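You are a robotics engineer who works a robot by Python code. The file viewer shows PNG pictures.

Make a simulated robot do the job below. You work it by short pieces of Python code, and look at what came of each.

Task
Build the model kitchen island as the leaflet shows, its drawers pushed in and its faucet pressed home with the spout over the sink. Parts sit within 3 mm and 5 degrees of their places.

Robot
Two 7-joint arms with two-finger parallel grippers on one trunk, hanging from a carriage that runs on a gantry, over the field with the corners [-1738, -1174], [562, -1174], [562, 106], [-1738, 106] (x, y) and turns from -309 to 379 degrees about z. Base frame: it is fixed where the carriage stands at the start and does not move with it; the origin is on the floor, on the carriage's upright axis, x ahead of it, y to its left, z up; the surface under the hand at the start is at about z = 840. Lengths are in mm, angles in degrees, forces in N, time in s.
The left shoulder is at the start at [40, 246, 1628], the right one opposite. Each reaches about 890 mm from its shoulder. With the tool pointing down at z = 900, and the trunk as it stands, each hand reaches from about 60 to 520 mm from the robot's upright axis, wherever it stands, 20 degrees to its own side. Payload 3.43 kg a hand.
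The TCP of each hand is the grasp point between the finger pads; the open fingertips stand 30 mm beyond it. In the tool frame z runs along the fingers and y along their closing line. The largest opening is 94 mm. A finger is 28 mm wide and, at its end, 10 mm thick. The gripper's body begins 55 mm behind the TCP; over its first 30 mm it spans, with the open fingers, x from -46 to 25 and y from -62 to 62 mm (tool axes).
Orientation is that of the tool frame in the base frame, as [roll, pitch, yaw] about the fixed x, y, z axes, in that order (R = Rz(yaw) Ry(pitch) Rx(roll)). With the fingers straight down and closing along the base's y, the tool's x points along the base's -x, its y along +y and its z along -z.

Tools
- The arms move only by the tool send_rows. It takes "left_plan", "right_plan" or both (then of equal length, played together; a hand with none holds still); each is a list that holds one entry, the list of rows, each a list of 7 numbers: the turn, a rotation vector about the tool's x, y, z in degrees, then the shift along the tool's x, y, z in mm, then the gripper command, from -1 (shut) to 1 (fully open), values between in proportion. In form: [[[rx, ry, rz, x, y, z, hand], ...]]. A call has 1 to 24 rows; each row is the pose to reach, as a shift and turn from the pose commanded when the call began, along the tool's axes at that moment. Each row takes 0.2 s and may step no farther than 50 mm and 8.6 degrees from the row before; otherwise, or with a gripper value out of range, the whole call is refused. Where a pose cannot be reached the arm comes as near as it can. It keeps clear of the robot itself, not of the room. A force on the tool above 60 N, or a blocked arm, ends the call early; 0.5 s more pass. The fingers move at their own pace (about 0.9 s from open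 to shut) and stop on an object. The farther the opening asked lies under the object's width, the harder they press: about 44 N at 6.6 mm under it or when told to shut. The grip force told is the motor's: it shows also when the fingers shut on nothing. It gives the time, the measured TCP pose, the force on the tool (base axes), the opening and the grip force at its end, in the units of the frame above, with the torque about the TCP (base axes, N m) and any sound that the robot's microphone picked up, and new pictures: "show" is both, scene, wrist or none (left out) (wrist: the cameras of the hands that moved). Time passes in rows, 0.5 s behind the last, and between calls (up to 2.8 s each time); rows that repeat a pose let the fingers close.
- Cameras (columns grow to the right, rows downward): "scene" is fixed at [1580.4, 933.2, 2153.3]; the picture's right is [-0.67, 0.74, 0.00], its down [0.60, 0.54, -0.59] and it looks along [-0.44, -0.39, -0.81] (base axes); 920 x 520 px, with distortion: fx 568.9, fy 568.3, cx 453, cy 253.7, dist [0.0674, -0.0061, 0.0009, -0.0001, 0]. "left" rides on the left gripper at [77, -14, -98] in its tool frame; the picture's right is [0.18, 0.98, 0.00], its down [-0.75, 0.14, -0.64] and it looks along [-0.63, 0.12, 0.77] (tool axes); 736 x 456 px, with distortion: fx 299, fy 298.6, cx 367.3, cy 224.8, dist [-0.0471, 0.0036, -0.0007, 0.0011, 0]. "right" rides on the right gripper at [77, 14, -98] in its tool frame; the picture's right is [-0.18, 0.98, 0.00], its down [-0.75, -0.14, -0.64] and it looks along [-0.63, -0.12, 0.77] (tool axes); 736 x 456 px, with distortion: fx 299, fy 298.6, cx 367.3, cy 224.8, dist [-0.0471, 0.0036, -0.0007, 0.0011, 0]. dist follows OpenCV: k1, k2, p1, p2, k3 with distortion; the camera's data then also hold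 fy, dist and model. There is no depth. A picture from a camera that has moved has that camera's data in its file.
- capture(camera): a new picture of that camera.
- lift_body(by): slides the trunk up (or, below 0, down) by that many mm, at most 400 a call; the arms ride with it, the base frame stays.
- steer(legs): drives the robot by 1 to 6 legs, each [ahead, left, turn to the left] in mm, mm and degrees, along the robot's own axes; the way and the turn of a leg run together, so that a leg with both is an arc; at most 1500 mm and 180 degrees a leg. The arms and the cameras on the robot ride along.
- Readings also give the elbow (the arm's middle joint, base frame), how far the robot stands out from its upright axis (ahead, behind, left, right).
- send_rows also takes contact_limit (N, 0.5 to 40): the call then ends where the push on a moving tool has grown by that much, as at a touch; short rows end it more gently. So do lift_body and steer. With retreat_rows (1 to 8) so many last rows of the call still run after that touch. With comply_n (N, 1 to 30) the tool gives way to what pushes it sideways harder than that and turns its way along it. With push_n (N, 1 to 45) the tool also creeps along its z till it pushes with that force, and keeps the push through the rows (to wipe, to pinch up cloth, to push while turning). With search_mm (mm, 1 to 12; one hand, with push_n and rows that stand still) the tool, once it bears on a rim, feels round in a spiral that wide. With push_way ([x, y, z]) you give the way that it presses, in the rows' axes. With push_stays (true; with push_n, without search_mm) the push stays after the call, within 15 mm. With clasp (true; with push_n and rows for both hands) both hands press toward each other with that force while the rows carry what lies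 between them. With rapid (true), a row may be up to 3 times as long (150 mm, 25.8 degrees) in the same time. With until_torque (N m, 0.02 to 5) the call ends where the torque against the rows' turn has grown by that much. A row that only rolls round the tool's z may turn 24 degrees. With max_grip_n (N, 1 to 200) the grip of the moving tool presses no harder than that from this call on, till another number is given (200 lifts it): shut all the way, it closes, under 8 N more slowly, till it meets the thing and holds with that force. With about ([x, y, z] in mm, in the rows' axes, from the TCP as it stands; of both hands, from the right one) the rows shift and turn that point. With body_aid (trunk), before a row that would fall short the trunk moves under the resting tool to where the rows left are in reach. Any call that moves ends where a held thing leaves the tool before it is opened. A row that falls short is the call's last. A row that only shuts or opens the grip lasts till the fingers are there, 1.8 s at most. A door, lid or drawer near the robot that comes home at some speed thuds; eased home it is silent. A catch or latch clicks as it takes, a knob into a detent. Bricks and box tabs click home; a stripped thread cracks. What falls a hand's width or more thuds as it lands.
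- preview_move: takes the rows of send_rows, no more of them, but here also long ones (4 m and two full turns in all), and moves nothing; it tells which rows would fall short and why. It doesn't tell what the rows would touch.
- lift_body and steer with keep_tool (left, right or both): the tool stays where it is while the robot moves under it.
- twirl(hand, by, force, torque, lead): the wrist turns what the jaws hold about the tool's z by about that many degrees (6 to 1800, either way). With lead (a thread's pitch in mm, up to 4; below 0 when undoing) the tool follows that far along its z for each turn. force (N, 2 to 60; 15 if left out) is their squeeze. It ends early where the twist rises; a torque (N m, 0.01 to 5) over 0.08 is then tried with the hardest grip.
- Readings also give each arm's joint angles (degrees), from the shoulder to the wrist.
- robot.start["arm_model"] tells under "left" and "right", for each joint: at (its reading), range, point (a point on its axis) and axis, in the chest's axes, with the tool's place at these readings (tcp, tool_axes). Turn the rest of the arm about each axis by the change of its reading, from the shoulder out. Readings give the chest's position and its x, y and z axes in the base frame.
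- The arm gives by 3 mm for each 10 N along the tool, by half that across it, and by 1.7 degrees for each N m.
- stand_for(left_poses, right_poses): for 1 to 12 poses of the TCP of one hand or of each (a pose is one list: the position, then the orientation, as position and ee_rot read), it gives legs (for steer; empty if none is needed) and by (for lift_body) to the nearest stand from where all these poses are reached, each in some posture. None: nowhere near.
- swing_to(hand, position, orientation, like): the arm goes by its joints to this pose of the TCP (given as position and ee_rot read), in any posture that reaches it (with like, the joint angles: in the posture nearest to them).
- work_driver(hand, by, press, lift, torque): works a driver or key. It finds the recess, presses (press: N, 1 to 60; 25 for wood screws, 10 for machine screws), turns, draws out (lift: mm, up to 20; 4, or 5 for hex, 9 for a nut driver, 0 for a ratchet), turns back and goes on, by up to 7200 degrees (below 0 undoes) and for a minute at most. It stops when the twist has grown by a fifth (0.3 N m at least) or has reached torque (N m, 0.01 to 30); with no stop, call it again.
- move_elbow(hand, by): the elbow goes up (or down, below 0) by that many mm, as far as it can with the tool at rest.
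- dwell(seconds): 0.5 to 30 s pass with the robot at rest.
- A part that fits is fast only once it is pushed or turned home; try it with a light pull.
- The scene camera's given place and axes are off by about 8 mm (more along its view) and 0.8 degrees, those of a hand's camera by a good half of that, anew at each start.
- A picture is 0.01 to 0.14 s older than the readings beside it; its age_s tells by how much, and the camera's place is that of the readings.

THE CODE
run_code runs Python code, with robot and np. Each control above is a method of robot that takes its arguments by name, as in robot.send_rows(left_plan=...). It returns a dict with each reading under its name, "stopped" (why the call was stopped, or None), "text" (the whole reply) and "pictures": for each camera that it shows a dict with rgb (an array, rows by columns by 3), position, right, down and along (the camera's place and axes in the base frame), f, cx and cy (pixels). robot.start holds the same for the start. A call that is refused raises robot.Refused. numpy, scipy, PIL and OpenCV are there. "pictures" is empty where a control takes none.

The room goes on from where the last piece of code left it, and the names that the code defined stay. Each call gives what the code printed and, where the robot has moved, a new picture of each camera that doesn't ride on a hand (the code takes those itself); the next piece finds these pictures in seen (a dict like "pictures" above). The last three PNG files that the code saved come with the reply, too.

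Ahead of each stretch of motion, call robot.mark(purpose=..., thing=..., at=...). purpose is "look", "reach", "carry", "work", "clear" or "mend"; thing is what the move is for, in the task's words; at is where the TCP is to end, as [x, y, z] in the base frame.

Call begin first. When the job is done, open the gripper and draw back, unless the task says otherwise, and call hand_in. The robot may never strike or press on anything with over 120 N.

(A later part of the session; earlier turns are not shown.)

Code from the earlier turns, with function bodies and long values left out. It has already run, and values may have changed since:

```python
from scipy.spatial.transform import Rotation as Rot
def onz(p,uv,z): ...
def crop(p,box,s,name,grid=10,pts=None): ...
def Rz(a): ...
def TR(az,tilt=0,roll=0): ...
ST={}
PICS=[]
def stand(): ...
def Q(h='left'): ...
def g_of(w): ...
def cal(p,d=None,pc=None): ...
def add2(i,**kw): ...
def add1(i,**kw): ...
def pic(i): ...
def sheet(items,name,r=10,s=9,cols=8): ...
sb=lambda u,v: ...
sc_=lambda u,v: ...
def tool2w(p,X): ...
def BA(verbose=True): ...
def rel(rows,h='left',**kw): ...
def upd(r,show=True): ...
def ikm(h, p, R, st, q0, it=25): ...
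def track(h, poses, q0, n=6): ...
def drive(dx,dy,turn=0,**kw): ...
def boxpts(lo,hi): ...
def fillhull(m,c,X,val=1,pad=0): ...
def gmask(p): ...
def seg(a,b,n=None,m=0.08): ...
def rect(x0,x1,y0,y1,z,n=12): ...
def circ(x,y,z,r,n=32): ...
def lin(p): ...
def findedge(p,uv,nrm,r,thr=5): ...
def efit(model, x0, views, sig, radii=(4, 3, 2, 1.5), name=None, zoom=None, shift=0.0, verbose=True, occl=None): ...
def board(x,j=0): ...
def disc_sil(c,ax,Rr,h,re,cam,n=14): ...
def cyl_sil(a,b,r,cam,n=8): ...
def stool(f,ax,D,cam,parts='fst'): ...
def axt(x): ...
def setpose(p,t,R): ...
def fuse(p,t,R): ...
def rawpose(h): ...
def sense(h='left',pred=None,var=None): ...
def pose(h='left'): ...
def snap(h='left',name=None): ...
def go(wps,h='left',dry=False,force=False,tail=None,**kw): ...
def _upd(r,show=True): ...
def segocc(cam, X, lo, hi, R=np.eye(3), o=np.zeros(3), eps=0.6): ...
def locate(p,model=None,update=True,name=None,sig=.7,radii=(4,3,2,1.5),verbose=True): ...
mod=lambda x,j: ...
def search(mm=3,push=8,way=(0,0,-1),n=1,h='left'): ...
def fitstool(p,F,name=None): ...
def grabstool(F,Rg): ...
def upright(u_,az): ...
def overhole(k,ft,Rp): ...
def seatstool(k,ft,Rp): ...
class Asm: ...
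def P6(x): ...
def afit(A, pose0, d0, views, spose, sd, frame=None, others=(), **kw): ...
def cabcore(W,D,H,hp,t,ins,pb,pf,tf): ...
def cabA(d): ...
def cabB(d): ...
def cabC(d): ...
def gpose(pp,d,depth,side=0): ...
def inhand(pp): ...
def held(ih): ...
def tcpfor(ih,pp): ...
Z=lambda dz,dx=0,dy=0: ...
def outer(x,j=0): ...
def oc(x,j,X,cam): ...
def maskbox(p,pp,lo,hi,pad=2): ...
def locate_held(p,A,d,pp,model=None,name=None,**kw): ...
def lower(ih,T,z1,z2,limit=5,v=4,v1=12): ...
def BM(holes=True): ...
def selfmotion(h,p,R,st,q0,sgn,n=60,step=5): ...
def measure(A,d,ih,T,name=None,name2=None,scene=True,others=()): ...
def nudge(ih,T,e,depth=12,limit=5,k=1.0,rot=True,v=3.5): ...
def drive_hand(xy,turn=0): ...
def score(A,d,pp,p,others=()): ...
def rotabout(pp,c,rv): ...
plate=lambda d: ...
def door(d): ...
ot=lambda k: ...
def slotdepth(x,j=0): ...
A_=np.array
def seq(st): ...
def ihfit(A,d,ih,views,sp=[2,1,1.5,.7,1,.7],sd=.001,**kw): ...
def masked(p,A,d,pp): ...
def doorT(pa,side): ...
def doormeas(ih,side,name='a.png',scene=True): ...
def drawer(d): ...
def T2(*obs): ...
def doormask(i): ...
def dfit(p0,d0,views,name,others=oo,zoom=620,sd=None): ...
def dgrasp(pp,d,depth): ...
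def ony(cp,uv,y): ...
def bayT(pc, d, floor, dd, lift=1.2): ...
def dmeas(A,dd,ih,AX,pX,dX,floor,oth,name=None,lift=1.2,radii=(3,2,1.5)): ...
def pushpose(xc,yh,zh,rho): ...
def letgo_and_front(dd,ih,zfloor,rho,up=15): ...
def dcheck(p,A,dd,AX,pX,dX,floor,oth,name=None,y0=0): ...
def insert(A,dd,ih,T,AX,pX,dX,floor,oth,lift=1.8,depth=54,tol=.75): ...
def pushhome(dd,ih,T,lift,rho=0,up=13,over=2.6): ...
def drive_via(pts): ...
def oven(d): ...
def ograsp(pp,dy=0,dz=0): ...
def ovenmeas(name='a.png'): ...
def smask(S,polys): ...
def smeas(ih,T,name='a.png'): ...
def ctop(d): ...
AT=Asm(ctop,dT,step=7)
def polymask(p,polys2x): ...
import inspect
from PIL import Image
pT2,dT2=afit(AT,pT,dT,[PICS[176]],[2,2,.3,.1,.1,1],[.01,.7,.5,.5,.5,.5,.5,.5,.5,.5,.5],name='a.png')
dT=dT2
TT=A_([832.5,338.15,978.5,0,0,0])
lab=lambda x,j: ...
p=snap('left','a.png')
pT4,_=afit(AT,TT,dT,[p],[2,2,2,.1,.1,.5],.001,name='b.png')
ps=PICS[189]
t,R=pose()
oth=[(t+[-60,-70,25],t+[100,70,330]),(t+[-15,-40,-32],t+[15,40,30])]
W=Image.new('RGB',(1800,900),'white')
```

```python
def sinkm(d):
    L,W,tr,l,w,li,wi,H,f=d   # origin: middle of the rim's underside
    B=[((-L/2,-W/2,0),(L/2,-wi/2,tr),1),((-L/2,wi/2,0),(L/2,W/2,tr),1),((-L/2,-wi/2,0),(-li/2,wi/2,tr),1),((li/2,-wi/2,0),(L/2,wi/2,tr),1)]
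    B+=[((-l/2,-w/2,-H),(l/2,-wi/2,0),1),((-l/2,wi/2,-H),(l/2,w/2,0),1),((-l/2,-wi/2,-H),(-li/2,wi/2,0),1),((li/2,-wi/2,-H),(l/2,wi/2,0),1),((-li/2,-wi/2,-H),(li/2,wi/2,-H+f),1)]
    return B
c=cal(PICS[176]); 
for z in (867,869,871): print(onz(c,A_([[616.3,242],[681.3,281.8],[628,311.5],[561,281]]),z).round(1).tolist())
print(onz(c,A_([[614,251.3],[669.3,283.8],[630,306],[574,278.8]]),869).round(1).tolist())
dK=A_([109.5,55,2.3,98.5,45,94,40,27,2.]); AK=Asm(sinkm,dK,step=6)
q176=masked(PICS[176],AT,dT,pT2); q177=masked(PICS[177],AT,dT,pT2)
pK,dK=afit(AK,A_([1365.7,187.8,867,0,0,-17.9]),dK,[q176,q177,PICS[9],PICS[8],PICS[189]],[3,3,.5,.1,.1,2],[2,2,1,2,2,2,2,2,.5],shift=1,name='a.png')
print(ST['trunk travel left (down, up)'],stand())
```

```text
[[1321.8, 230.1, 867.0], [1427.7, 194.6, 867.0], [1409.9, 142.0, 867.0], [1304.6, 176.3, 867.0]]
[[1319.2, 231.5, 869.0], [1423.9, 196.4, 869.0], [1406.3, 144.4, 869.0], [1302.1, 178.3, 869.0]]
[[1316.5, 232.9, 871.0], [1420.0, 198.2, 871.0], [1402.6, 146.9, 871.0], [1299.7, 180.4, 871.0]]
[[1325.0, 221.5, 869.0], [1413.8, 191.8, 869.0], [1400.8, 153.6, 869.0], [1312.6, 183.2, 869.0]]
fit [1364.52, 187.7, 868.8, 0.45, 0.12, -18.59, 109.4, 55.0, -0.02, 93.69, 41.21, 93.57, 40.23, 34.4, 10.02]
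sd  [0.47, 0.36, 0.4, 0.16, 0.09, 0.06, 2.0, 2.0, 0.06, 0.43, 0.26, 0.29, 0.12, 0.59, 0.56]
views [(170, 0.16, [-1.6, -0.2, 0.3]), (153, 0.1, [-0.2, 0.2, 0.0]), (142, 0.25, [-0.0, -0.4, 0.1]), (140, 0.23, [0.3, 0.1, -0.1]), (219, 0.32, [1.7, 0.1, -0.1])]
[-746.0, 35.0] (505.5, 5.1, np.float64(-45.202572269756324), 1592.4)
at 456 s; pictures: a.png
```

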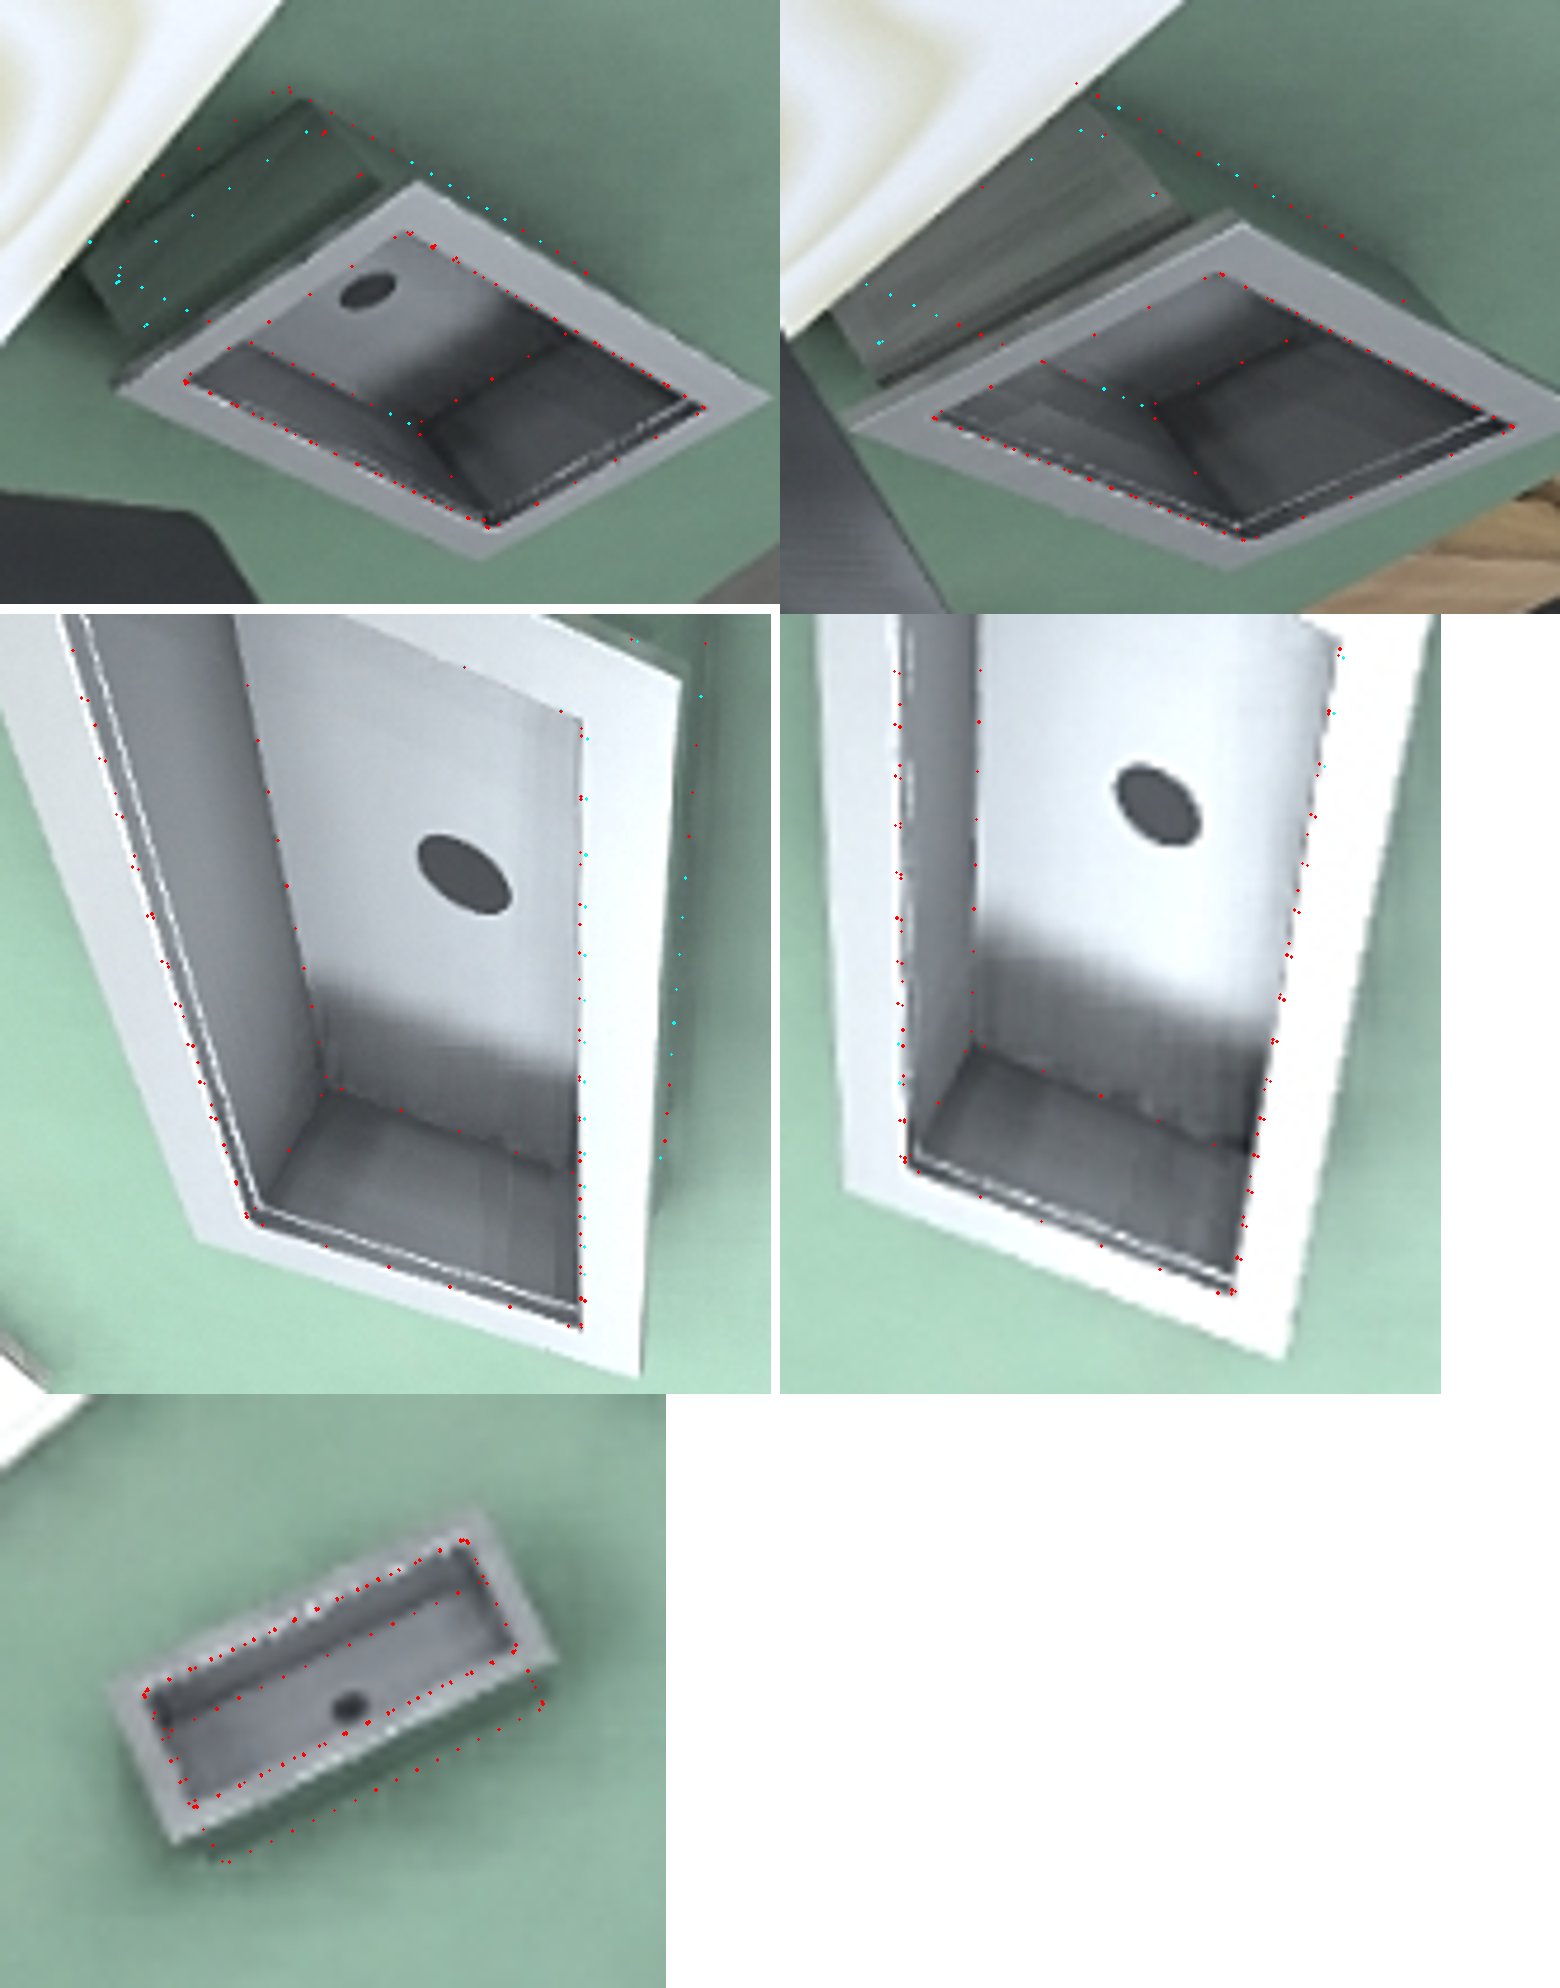

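```python
class Wire:
    def __init__(s,lf,fn=None,hid=None): s.lf=lf; s.fn=fn; s.hid=hid
    def lines(s,d,o,R): return [l@R.T+o for l in s.lf(d)]
    def hidden(s,d,o,R,cam):
        X=np.concatenate(s.lf(d))
        return np.zeros(len(X),bool) if s.hid is None else s.hid(d,X,R.T@(cam-o))
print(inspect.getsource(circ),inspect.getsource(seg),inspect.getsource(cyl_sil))
def sinkl(d):
    L,W,li,wi,h,r=d  # origin: middle of the rim's top
    a=np.linspace(0,2*np.pi,16,endpoint=False)
    return rect(-L/2,L/2,-W/2,W/2,0,14)+rect(-li/2,li/2,-wi/2,wi/2,0,14)+[np.c_[r*np.cos(a),r*np.sin(a),0*a-h]]
def sinkh(d,X,cam):
    s=(0-X[:,2])/(cam[2]-X[:,2]); P=X+(cam-X)*s[:,None]
    return (X[:,2]<-1)&((abs(P[:,0])>d[2]/2-1.5)|(abs(P[:,1])>d[3]/2-1.5))
AK=Wire(sinkl,lambda d:[((-d[0]/2,-d[1]/2,-2.3),(d[0]/2,d[1]/2,0),1),((-49,-22.3,-29),(49,22.3,-2.3),1)],sinkh); dK=A_([109.5,55,93.6,40.2,26,4.5])
pK,dK=afit(AK,A_([1364.5,187.7,868.8,0,0,-18.5]),dK,[q176,q177,PICS[9],PICS[8],PICS[189]],[3,3,1,.05,.05,2],[2,2,2,2,2,1],shift=1,name='a.png',radii=(3,2,1.5))
for hd in (-50,-60,-70):
  for ch in (1450,1400,1350,1300):
    s=(560,104,hd,ch); out=[]
    for tl in (0,8):
      P=[(A_([1100,320,1040]),TR(0),s),(A_([1364,188,960]),TR(-18.5,tl),s),(A_([1364,188,890]),TR(-18.5,tl),s)]
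      w,o=track('left',P,Q('left'),4); out.append((round(w,1),o[-1][0].round().tolist()))
    print(hd,ch,out)
```

```text
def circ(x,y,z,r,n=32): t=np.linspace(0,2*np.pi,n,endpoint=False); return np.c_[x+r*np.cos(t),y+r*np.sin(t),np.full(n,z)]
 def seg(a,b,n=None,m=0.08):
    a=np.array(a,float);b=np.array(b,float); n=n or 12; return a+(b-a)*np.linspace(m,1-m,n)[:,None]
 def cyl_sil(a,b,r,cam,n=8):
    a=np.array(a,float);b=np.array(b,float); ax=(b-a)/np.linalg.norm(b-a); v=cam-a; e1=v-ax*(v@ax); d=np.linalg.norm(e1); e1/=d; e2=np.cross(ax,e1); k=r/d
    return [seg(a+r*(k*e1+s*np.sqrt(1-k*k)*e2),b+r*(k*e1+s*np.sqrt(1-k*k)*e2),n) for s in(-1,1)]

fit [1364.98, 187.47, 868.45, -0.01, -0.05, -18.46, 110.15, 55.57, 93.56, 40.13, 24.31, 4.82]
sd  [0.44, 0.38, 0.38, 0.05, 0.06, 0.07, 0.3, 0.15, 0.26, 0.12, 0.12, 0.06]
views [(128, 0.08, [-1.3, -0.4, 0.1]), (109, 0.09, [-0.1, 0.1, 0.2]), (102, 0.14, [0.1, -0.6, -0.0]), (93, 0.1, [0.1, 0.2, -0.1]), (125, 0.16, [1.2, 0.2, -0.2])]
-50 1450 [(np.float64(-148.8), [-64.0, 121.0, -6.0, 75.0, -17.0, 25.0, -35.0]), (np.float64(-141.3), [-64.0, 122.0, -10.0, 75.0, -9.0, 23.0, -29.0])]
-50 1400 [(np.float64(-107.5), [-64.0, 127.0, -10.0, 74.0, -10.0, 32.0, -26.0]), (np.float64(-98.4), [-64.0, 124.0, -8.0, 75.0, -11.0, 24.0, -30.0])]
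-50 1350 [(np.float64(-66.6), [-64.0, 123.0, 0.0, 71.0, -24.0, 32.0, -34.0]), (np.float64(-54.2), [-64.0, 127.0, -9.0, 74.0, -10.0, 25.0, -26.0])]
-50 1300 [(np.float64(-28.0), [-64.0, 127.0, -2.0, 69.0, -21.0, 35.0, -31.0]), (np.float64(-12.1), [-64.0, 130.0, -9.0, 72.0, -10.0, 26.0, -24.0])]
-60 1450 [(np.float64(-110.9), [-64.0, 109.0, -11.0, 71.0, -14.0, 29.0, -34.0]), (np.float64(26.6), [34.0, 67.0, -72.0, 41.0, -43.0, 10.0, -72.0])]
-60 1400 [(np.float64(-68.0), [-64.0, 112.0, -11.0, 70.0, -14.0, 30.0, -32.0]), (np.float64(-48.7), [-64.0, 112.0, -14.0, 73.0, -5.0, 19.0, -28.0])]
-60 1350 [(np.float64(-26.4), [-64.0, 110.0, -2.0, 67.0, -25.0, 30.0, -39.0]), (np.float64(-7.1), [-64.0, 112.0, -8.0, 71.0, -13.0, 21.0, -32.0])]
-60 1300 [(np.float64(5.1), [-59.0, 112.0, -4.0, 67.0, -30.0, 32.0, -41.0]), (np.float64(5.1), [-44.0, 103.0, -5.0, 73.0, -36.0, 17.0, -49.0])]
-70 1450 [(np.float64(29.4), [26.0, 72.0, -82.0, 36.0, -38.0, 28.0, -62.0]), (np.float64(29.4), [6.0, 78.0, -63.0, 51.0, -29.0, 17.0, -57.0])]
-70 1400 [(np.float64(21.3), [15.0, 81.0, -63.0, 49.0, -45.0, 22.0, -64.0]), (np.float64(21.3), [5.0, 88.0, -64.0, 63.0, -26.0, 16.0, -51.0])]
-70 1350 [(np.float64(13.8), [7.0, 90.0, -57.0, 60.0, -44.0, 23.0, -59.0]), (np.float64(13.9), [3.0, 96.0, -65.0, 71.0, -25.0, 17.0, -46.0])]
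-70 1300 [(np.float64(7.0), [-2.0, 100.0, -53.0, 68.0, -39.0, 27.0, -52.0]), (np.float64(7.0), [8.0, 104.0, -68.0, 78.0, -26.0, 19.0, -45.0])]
at 456 s; pictures: a.png
```

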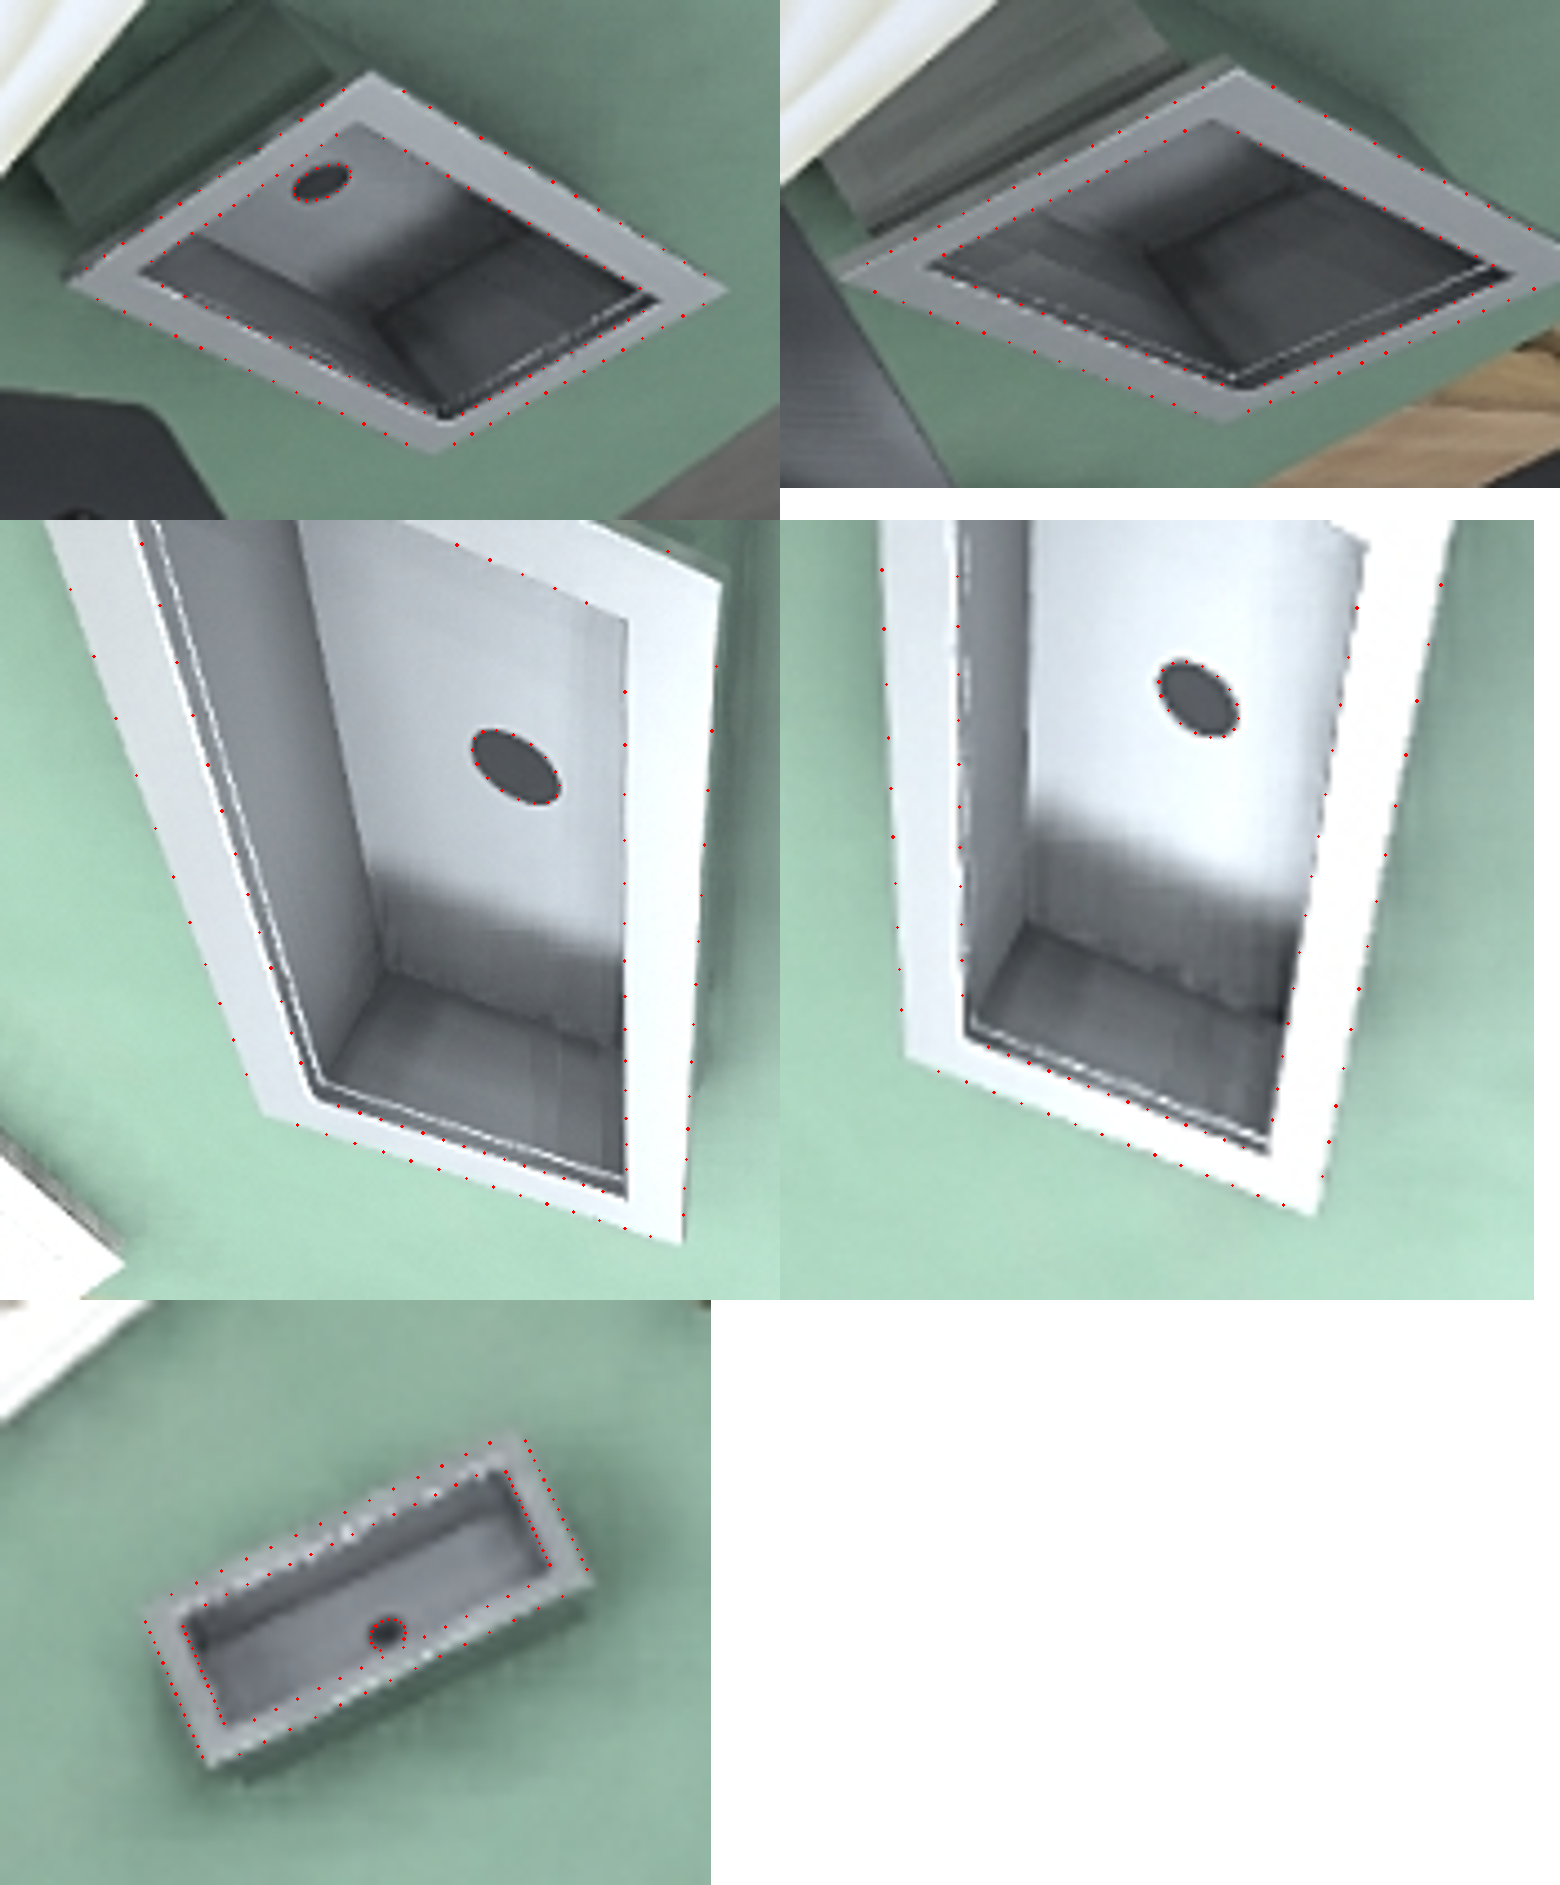

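```python
crop(PICS[28],(0,40,160,200),7,'a.png'); crop(PICS[27],(70,35,200,150),9,'b.png'); crop(PICS[16],(450,110,640,210),8,'c.png')
print(robot.start['arm_model']['left']['point'],robot.start['arm_model']['left']['tcp'],ST['stands out'])
```

```text
[[40.0, 173.2, 0.0], [40.0, 246.2, 0.0], [-11.0, 246.4, -87.9], [-103.1, 250.0, -308.7], [180.5, 271.9, -294.3], [252.2, 300.2, -281.3], [252.2, 300.2, -336.3]] [252.2, 300.2, -471.3] [647.0, 113.0, 648.0, 636.0]
at 456 s; pictures: a.png, b.png, c.png
```

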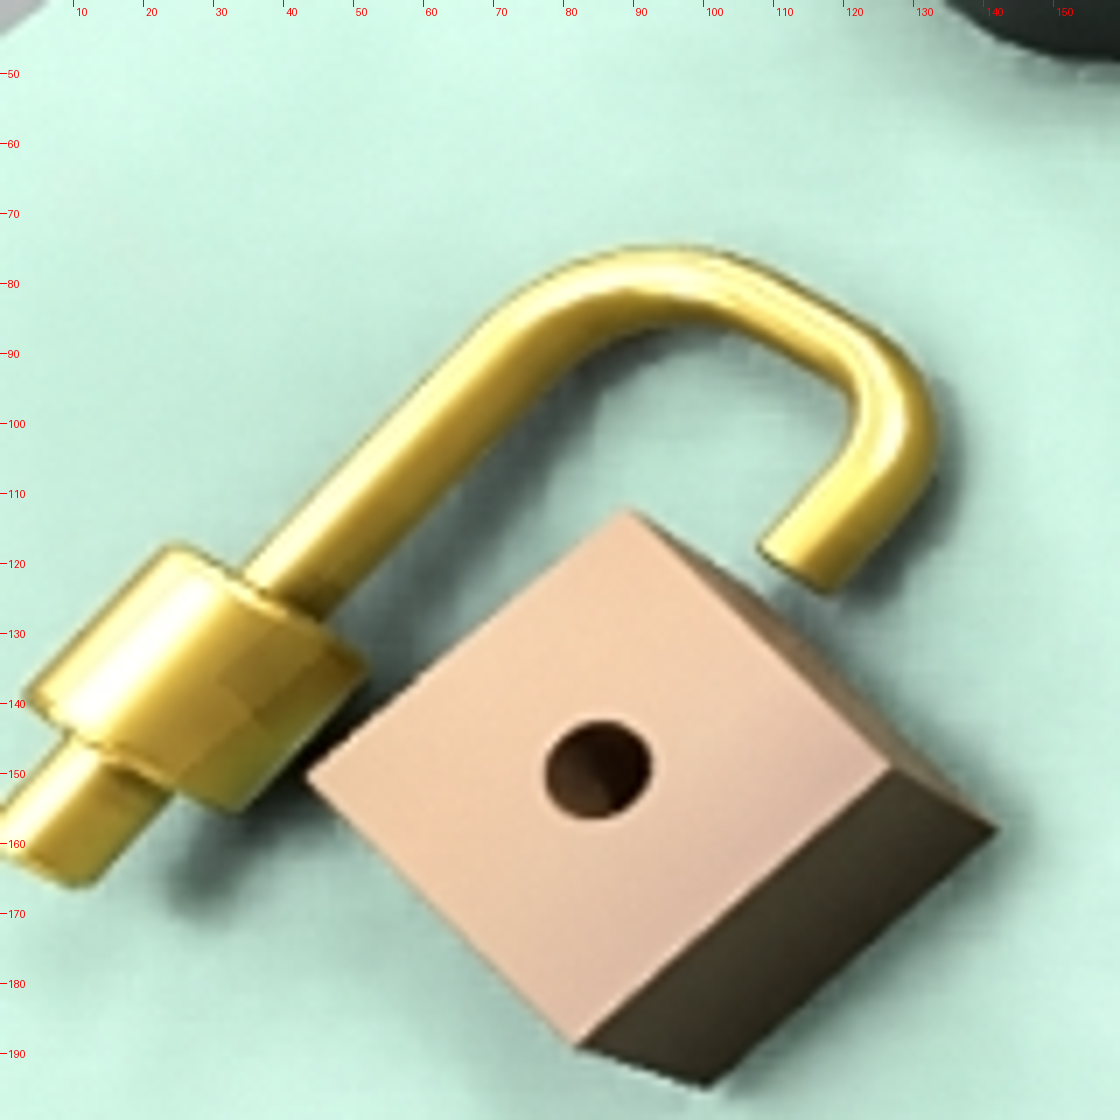

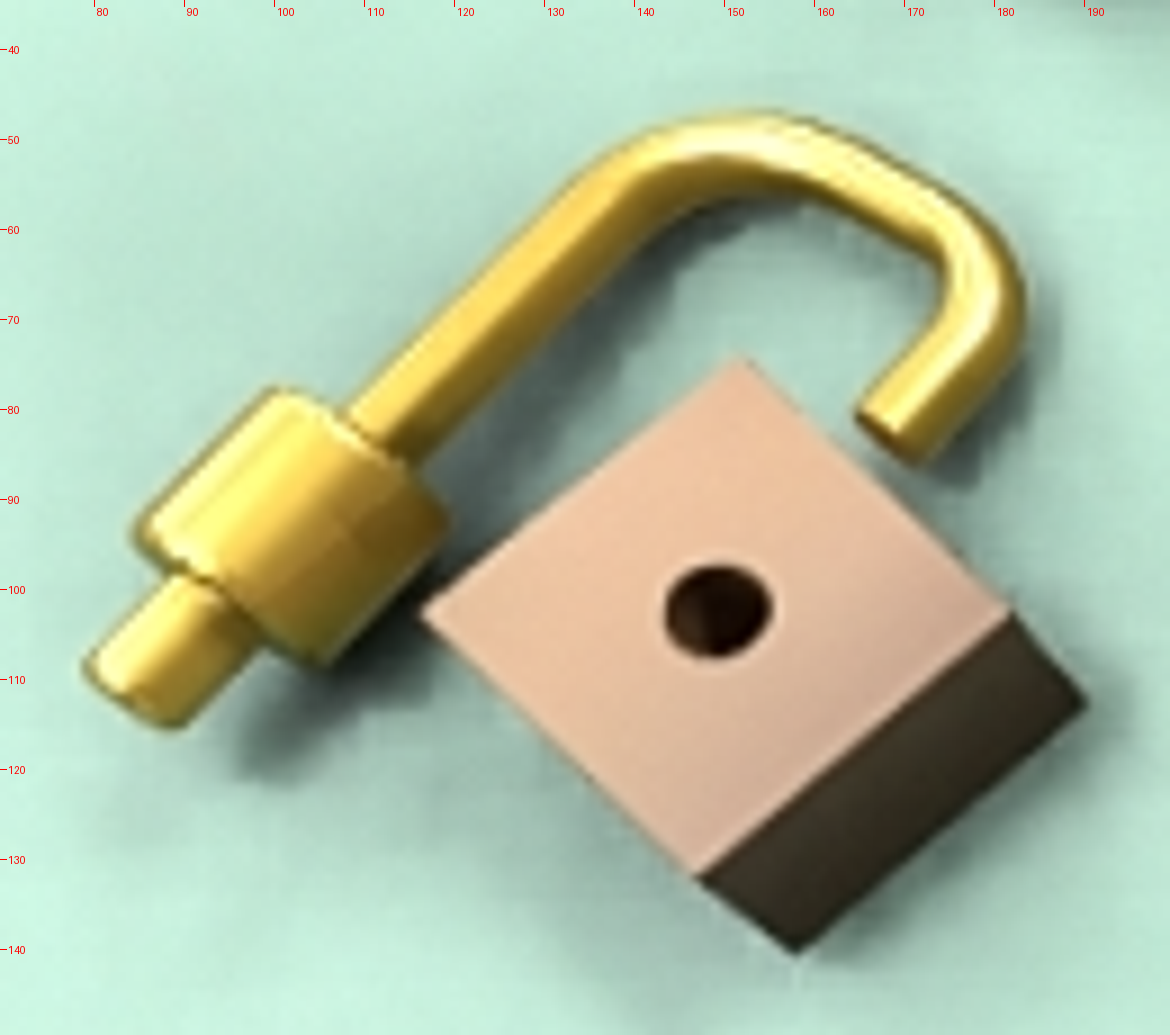

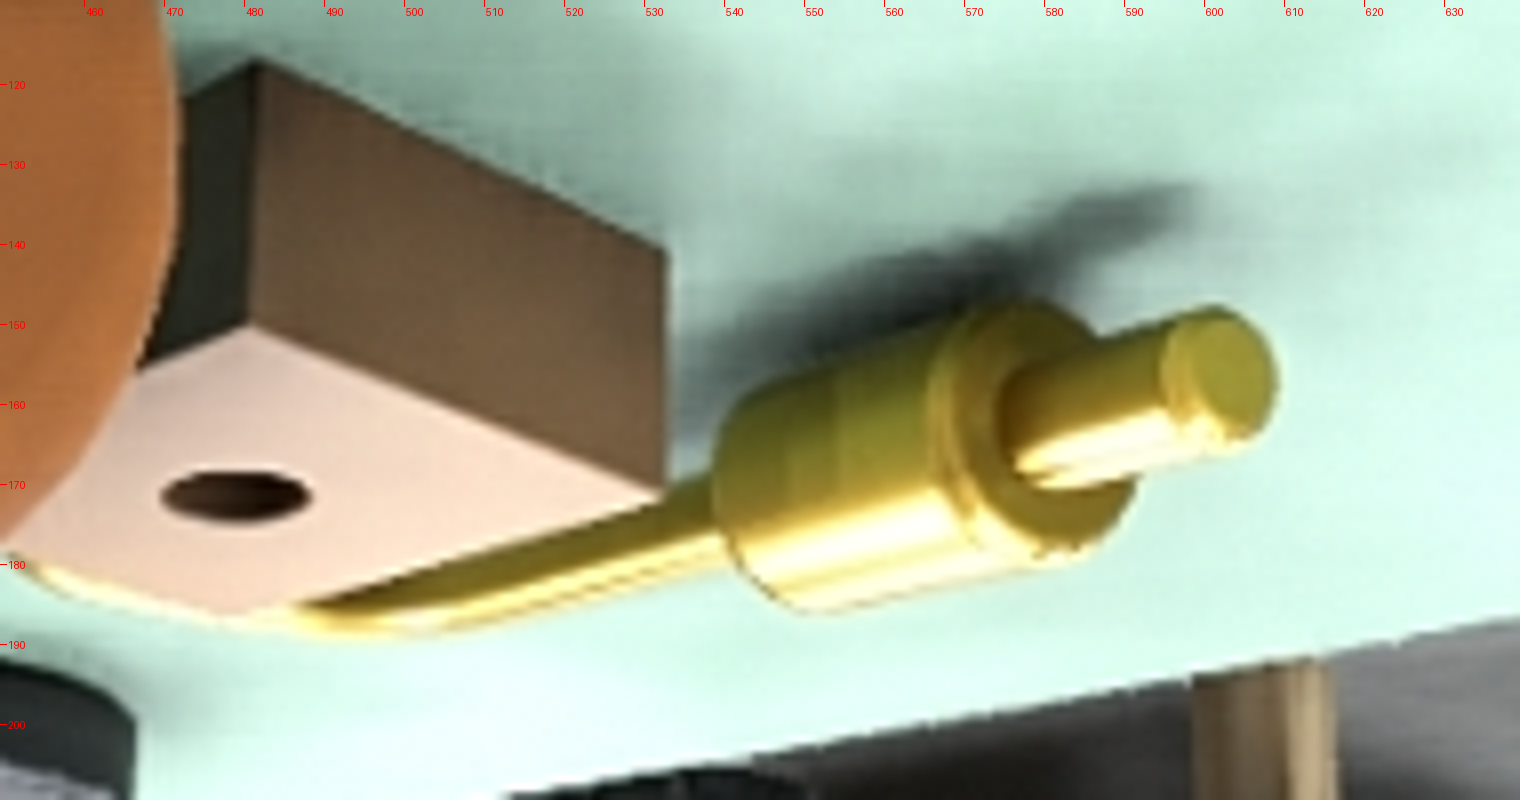

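```python
W=Image.new('RGB',(1600,800),'white')
W.paste(Image.fromarray(robot.start['pictures']['scene']['rgb']).crop((300,385,380,465)).resize((800,800),Image.BICUBIC),(0,0))
W.paste(Image.fromarray(PICS[189]['rgb']).crop((300,385,380,465)).resize((800,800),Image.BICUBIC),(800,0)); W.save('b.png')
c=cal(PICS[27])
for nm,u,z in [('pegtip',(83.5,112),848),('shoulder',(94,102),847.5),('body top',(110,85),847),('bend',(138,57),844),('top',(165,54),843),('spout',(179,69),843),('tip',(168,83),843)]: print(nm,onz(c,[u],z).round(1))
```

```text
pegtip [[1368.5  446.4  848. ]]
shoulder [[1377.8  447.7  847.5]]
body top [[1393.2  450.6  847. ]]
bend [[1420.5  457.   844. ]]
top [[1435.5  446.8  843. ]]
spout [[1434.5  430.9  843. ]]
tip [[1421.8  427.9  843. ]]
at 456 s; pictures: b.png
```

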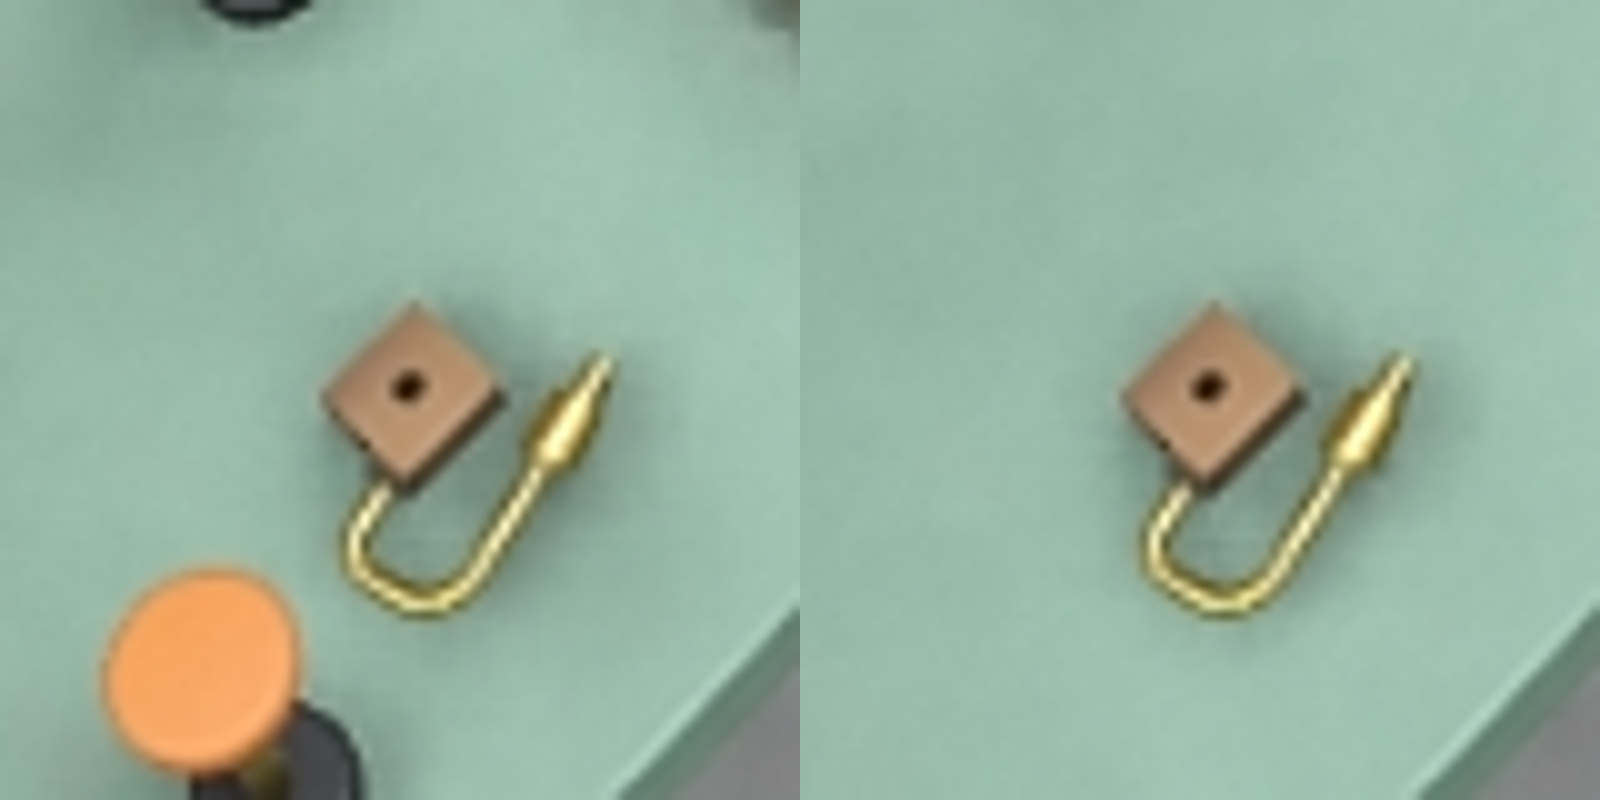

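```python
def tubesil(C,Tn,r,cam):
    v=cam-C; e1=v-Tn*(v*Tn).sum(1)[:,None]; d=np.linalg.norm(e1,axis=1)[:,None]; e1=e1/d; e2=np.cross(Tn,e1); k=r/d
    return [C+r*(k*e1+s*np.sqrt(1-k*k)*e2) for s in(-1,1)]
def fcentre(d,n=1):
    rp,lp,rb,hb,rt,H,Wd,R1,R2,ht=d
    P=[];T=[]
    for s in np.linspace(.12,1,9*n): P.append([0,0,hb+s*(H-R1-hb)]);T.append([0,0,1])
    for a in np.linspace(0,np.pi/2,7*n)[1:]: P.append([0,R1-R1*np.cos(a),H-R1+R1*np.sin(a)]);T.append([0,np.sin(a),np.cos(a)])
    for s in np.linspace(0,1,4*n)[1:]: P.append([0,R1+s*(Wd-R1-R2),H]);T.append([0,1,0])
    for a in np.linspace(0,np.pi/2,5*n)[1:]: P.append([0,Wd-R2+R2*np.sin(a),H-R2+R2*np.cos(a)]);T.append([0,np.cos(a),-np.sin(a)])
    for s in np.linspace(0,.85,4*n)[1:]: P.append([0,Wd,H-R2-s*(H-R2-ht)]);T.append([0,0,-1])
    return np.array(P,float),np.array(T,float)
def ring(z,r,cam,side,y=0,n=7):
    # half of a rim that bounds the silhouette at that end (side=+1: top end)
    a0=np.arctan2(cam[1]-y,cam[0]); facing=(cam[2]-z)*side>0
    a=a0+(np.pi if facing else 0)+np.linspace(-1.15,1.15,n); return np.c_[r*np.cos(a),y+r*np.sin(a),np.full(n,z)]
def flines(d,cam):
    rp,lp,rb,hb,rt,H,Wd,R1,R2,ht=d
    L=tubesil(*fcentre(d),rt,cam)+cyl_sil([0,0,1],[0,0,hb-1],rb,cam,6)+cyl_sil([0,0,-lp+1],[0,0,-1.],rp,cam,5)
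    L+=[ring(-lp,rp*.85,cam,-1,n=5),ring(0,rb*.93,cam,-1),ring(hb,rb*.93,cam,1),ring(ht,rt,cam,-1,y=Wd,n=4)]
    return L
def cylocc(cam,X,r,z0,z1,y=0):
    s=np.linspace(0,1,60)[1:]**2; D=cam-X; D=D/np.linalg.norm(D,axis=1)[:,None]
    P=X[:,None]+D[:,None]*(70*s)[None,:,None]
    return ((np.hypot(P[...,0],P[...,1]-y)<r-.5)&(P[...,2]>z0+.3)&(P[...,2]<z1-.3)).any(1)
def ffit(oR,d,views,sp,sd,frame=None,others=(),**kw):
    o0,R0=oR; cams=[cal(v)['position'] for v in views]
    def pz(x,j):
        o=o0+x[:3]; R=R0@Rot.from_rotvec(np.radians(x[3:6])).as_matrix()
        if frame=='tool':
            t0,Q0=views[0]['tcp']; t1,Q1=views[j]['tcp']; D=Q1@Q0.T; return t1+D@(o-t0),D@R
        return o,R
    def mod(x,j):
        o,R=pz(x,j); return [l@R.T+o for l in flines(x[6:],R.T@(cams[j]-o))]
    def oc(x,j,X,cam):
        o,R=pz(x,j); Xl=(X-o)@R; cl=R.T@(cam-o); dd=x[6:]
        h=cylocc(cl,Xl,dd[2],0,dd[3])|cylocc(cl,Xl,dd[0],-dd[1],0)|cylocc(cl,Xl,dd[4],dd[3],dd[5]-dd[7])
        for b in others: h|=segocc(cam,X,*b)
        return h
    x=efit(mod,np.r_[np.zeros(6),d],views,np.r_[sp,np.broadcast_to(sd,len(d))],occl=oc,**kw)
    return pz(x,0),x[6:]
u=A_([42.7,9.3,-3.3]); u/=np.linalg.norm(u); s_=A_([u[1],-u[0],0]); s_/=np.linalg.norm(s_); RF=np.c_[np.cross(s_,u),s_,u]
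dF=A_([3.2,10,7,16,2.7,56.5,29,12,7,38.5]); BLK=(A_([1387,401,840.]),A_([1417,431,854.]))
fF,dF=ffit((A_([1377.8,447.7,847.3]),RF),dF,[PICS[27],PICS[28],PICS[16],PICS[13],PICS[9],PICS[175]],[2,2,2,3,3,3],[.5,2,1,2,.5,2,2,3,3,3],others=[BLK],shift=1,name='a.png',radii=(4,3,2,1.5),zoom=600)
print(fF[0].round(2),fF[1].round(3))
```

```text
fit [0.05, -1.04, 1.09, 1.09, -1.19, 1.16, 3.33, 9.98, 6.92, 15.55, 2.7, 56.76, 29.67, 13.06, 9.31, 37.91]
sd  [0.29, 0.4, 0.36, 0.25, 0.2, 0.6, 0.05, 0.12, 0.05, 0.12, 0.03, 0.24, 0.31, 0.52, 0.51, 0.23]
views [(91, 0.18, [0.1, 0.0, 0.0]), (90, 0.24, [-0.8, -0.0, -0.2]), (57, 0.27, [0.3, -1.9, -0.1]), (69, 0.29, [0.1, 0.1, 0.4]), (79, 0.29, [-0.2, -0.3, -1.2]), (32, 0.3, [-0.0, 0.4, 0.2])]
[1377.8  446.7  848.4] [[ 0.1  0.2  1. ]
 [ 0.  -1.   0.2]
 [ 1.  -0.  -0.1]]
at 456 s; pictures: a.png
```

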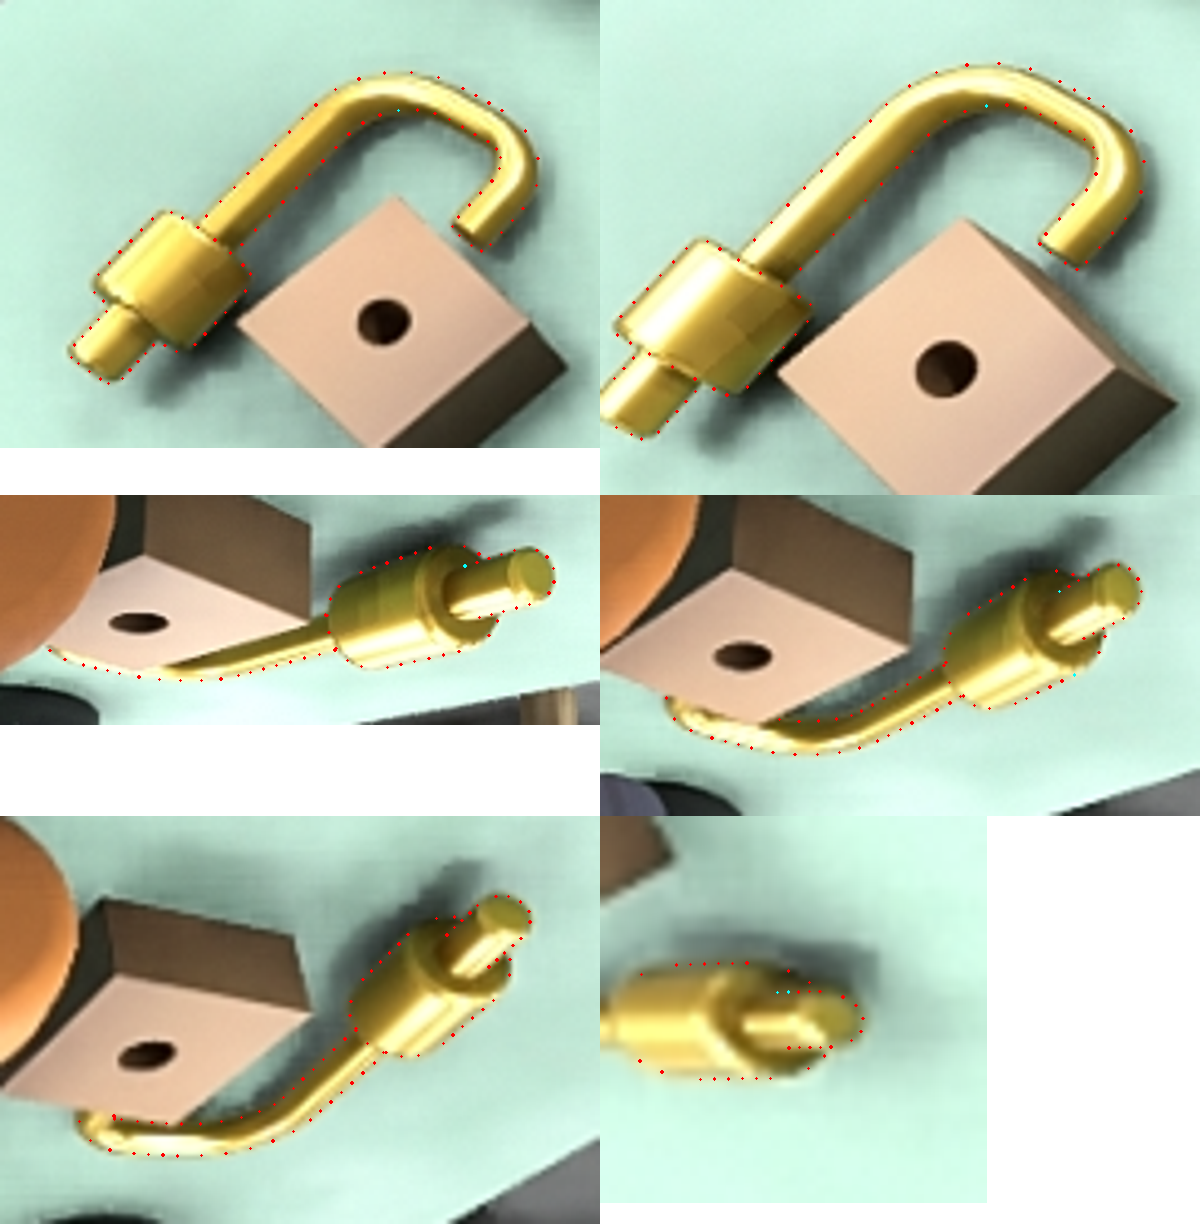

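```python
t,R=pose(); s0=stand()
for hd in (-65,-70,-75):
  for lo in (1450,1430):
    s1=(558,102,hd,s0[3]); s2=(558,102,hd,lo); s3=(558,102,hd,lo+175)
    v=Rz(hd-s0[2])@(t-[s0[0],s0[1],0])+[558,102,0]
    P=[(v,Rz(hd-s0[2])@R,s1),(A_([1364,188,940+s0[3]-lo]),TR(-18.5),s1),(A_([1364,188,940]),TR(-18.5),s2),(A_([1364,188,890]),TR(-18.5),s2),(A_([1364,188,1065]),TR(-18.5),s3),(A_([842,384,1065]),TR(0),s3),(A_([842,384,1015]),TR(0),s3)]
    w,o=track('left',P,Q('left'),4); print(hd,lo,v.round(),round(w,1),o[2][0].round(),o[-1][0].round())
print(robot.stand_for(left_poses=[[1364,188,890,180,0,-18.5]])['text'])
```

```text
-65 1450 [1008.  379. 1050.] 27.3 [ 40.  65. -96.  29. -41.  30. -64.] [-24.  69. -95. 104.  34. -31. -42.]
-65 1430 [1008.  379. 1050.] 25.4 [ 39.  69. -87.  35. -47.  24. -69.] [-24.  72. -97. 108.  37. -32. -44.]
-70 1450 [1030.  339. 1050.] 29.6 [ 26.  71. -83.  34. -38.  29. -62.] [-27.  65. -97. 101.  40. -31. -39.]
-70 1430 [1030.  339. 1050.] 29.3 [ 22.  75. -74.  40. -42.  25. -65.] [-27.  68. -99. 105.  42. -31. -41.]
-75 1450 [1049.  296. 1050.] 28.4 [  8.  75. -71.  39. -31.  31. -56.] [-30.  61. -97.  98.  44. -31. -37.]
-75 1430 [1049.  296. 1050.] 28.1 [  3.  80. -66.  45. -31.  30. -54.] [-30.  63. -99. 102.  47. -31. -39.]
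legs: [[0.0, 75.0, 0.0], [0.0, 0.0, -15.0]]
by: -500.0
at 456 s; pictures: scene
```

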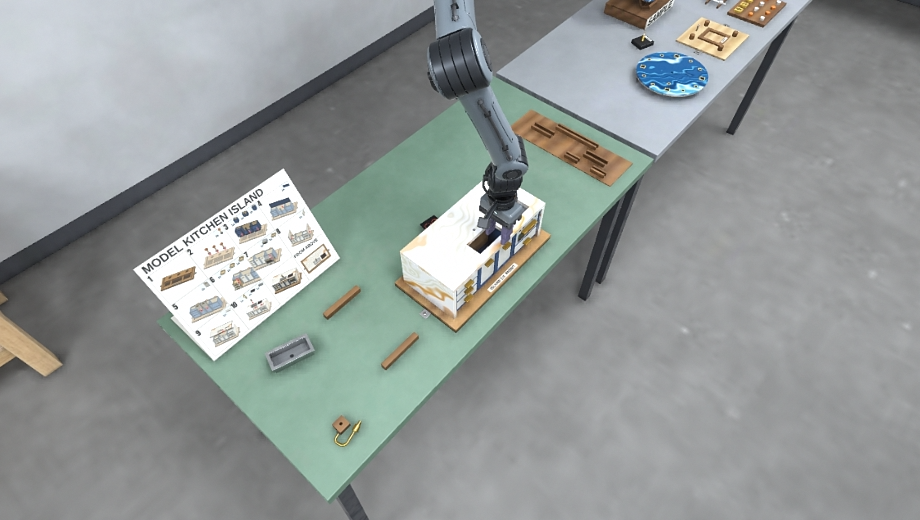

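```python
robot.mark(purpose='reach',thing='sink',at=[1365,187.5,891])
drive(558-s0[0],102-s0[1],-72-s0[2])
print(pose()[0])
p=snap('left','a.png')
```

```text
t 458.1 stopped: None | L [1032.2, 321.9, 1048.0] [179.4, -0.2, -26.0] F [0.7, -0.1, -0.1] w 38.6 0.1 q [-51.8, 93.0, -60.2, 107.5, 23.5, -14.1, -49.2] elb [1124.1, 246.0, 1573.2]
   stand [ 554.4   98.9  -71.4 1592.1]
[1032.5  322.7 1048. ]
pic 190 left
at 458 s; pictures: scene, a.png
```

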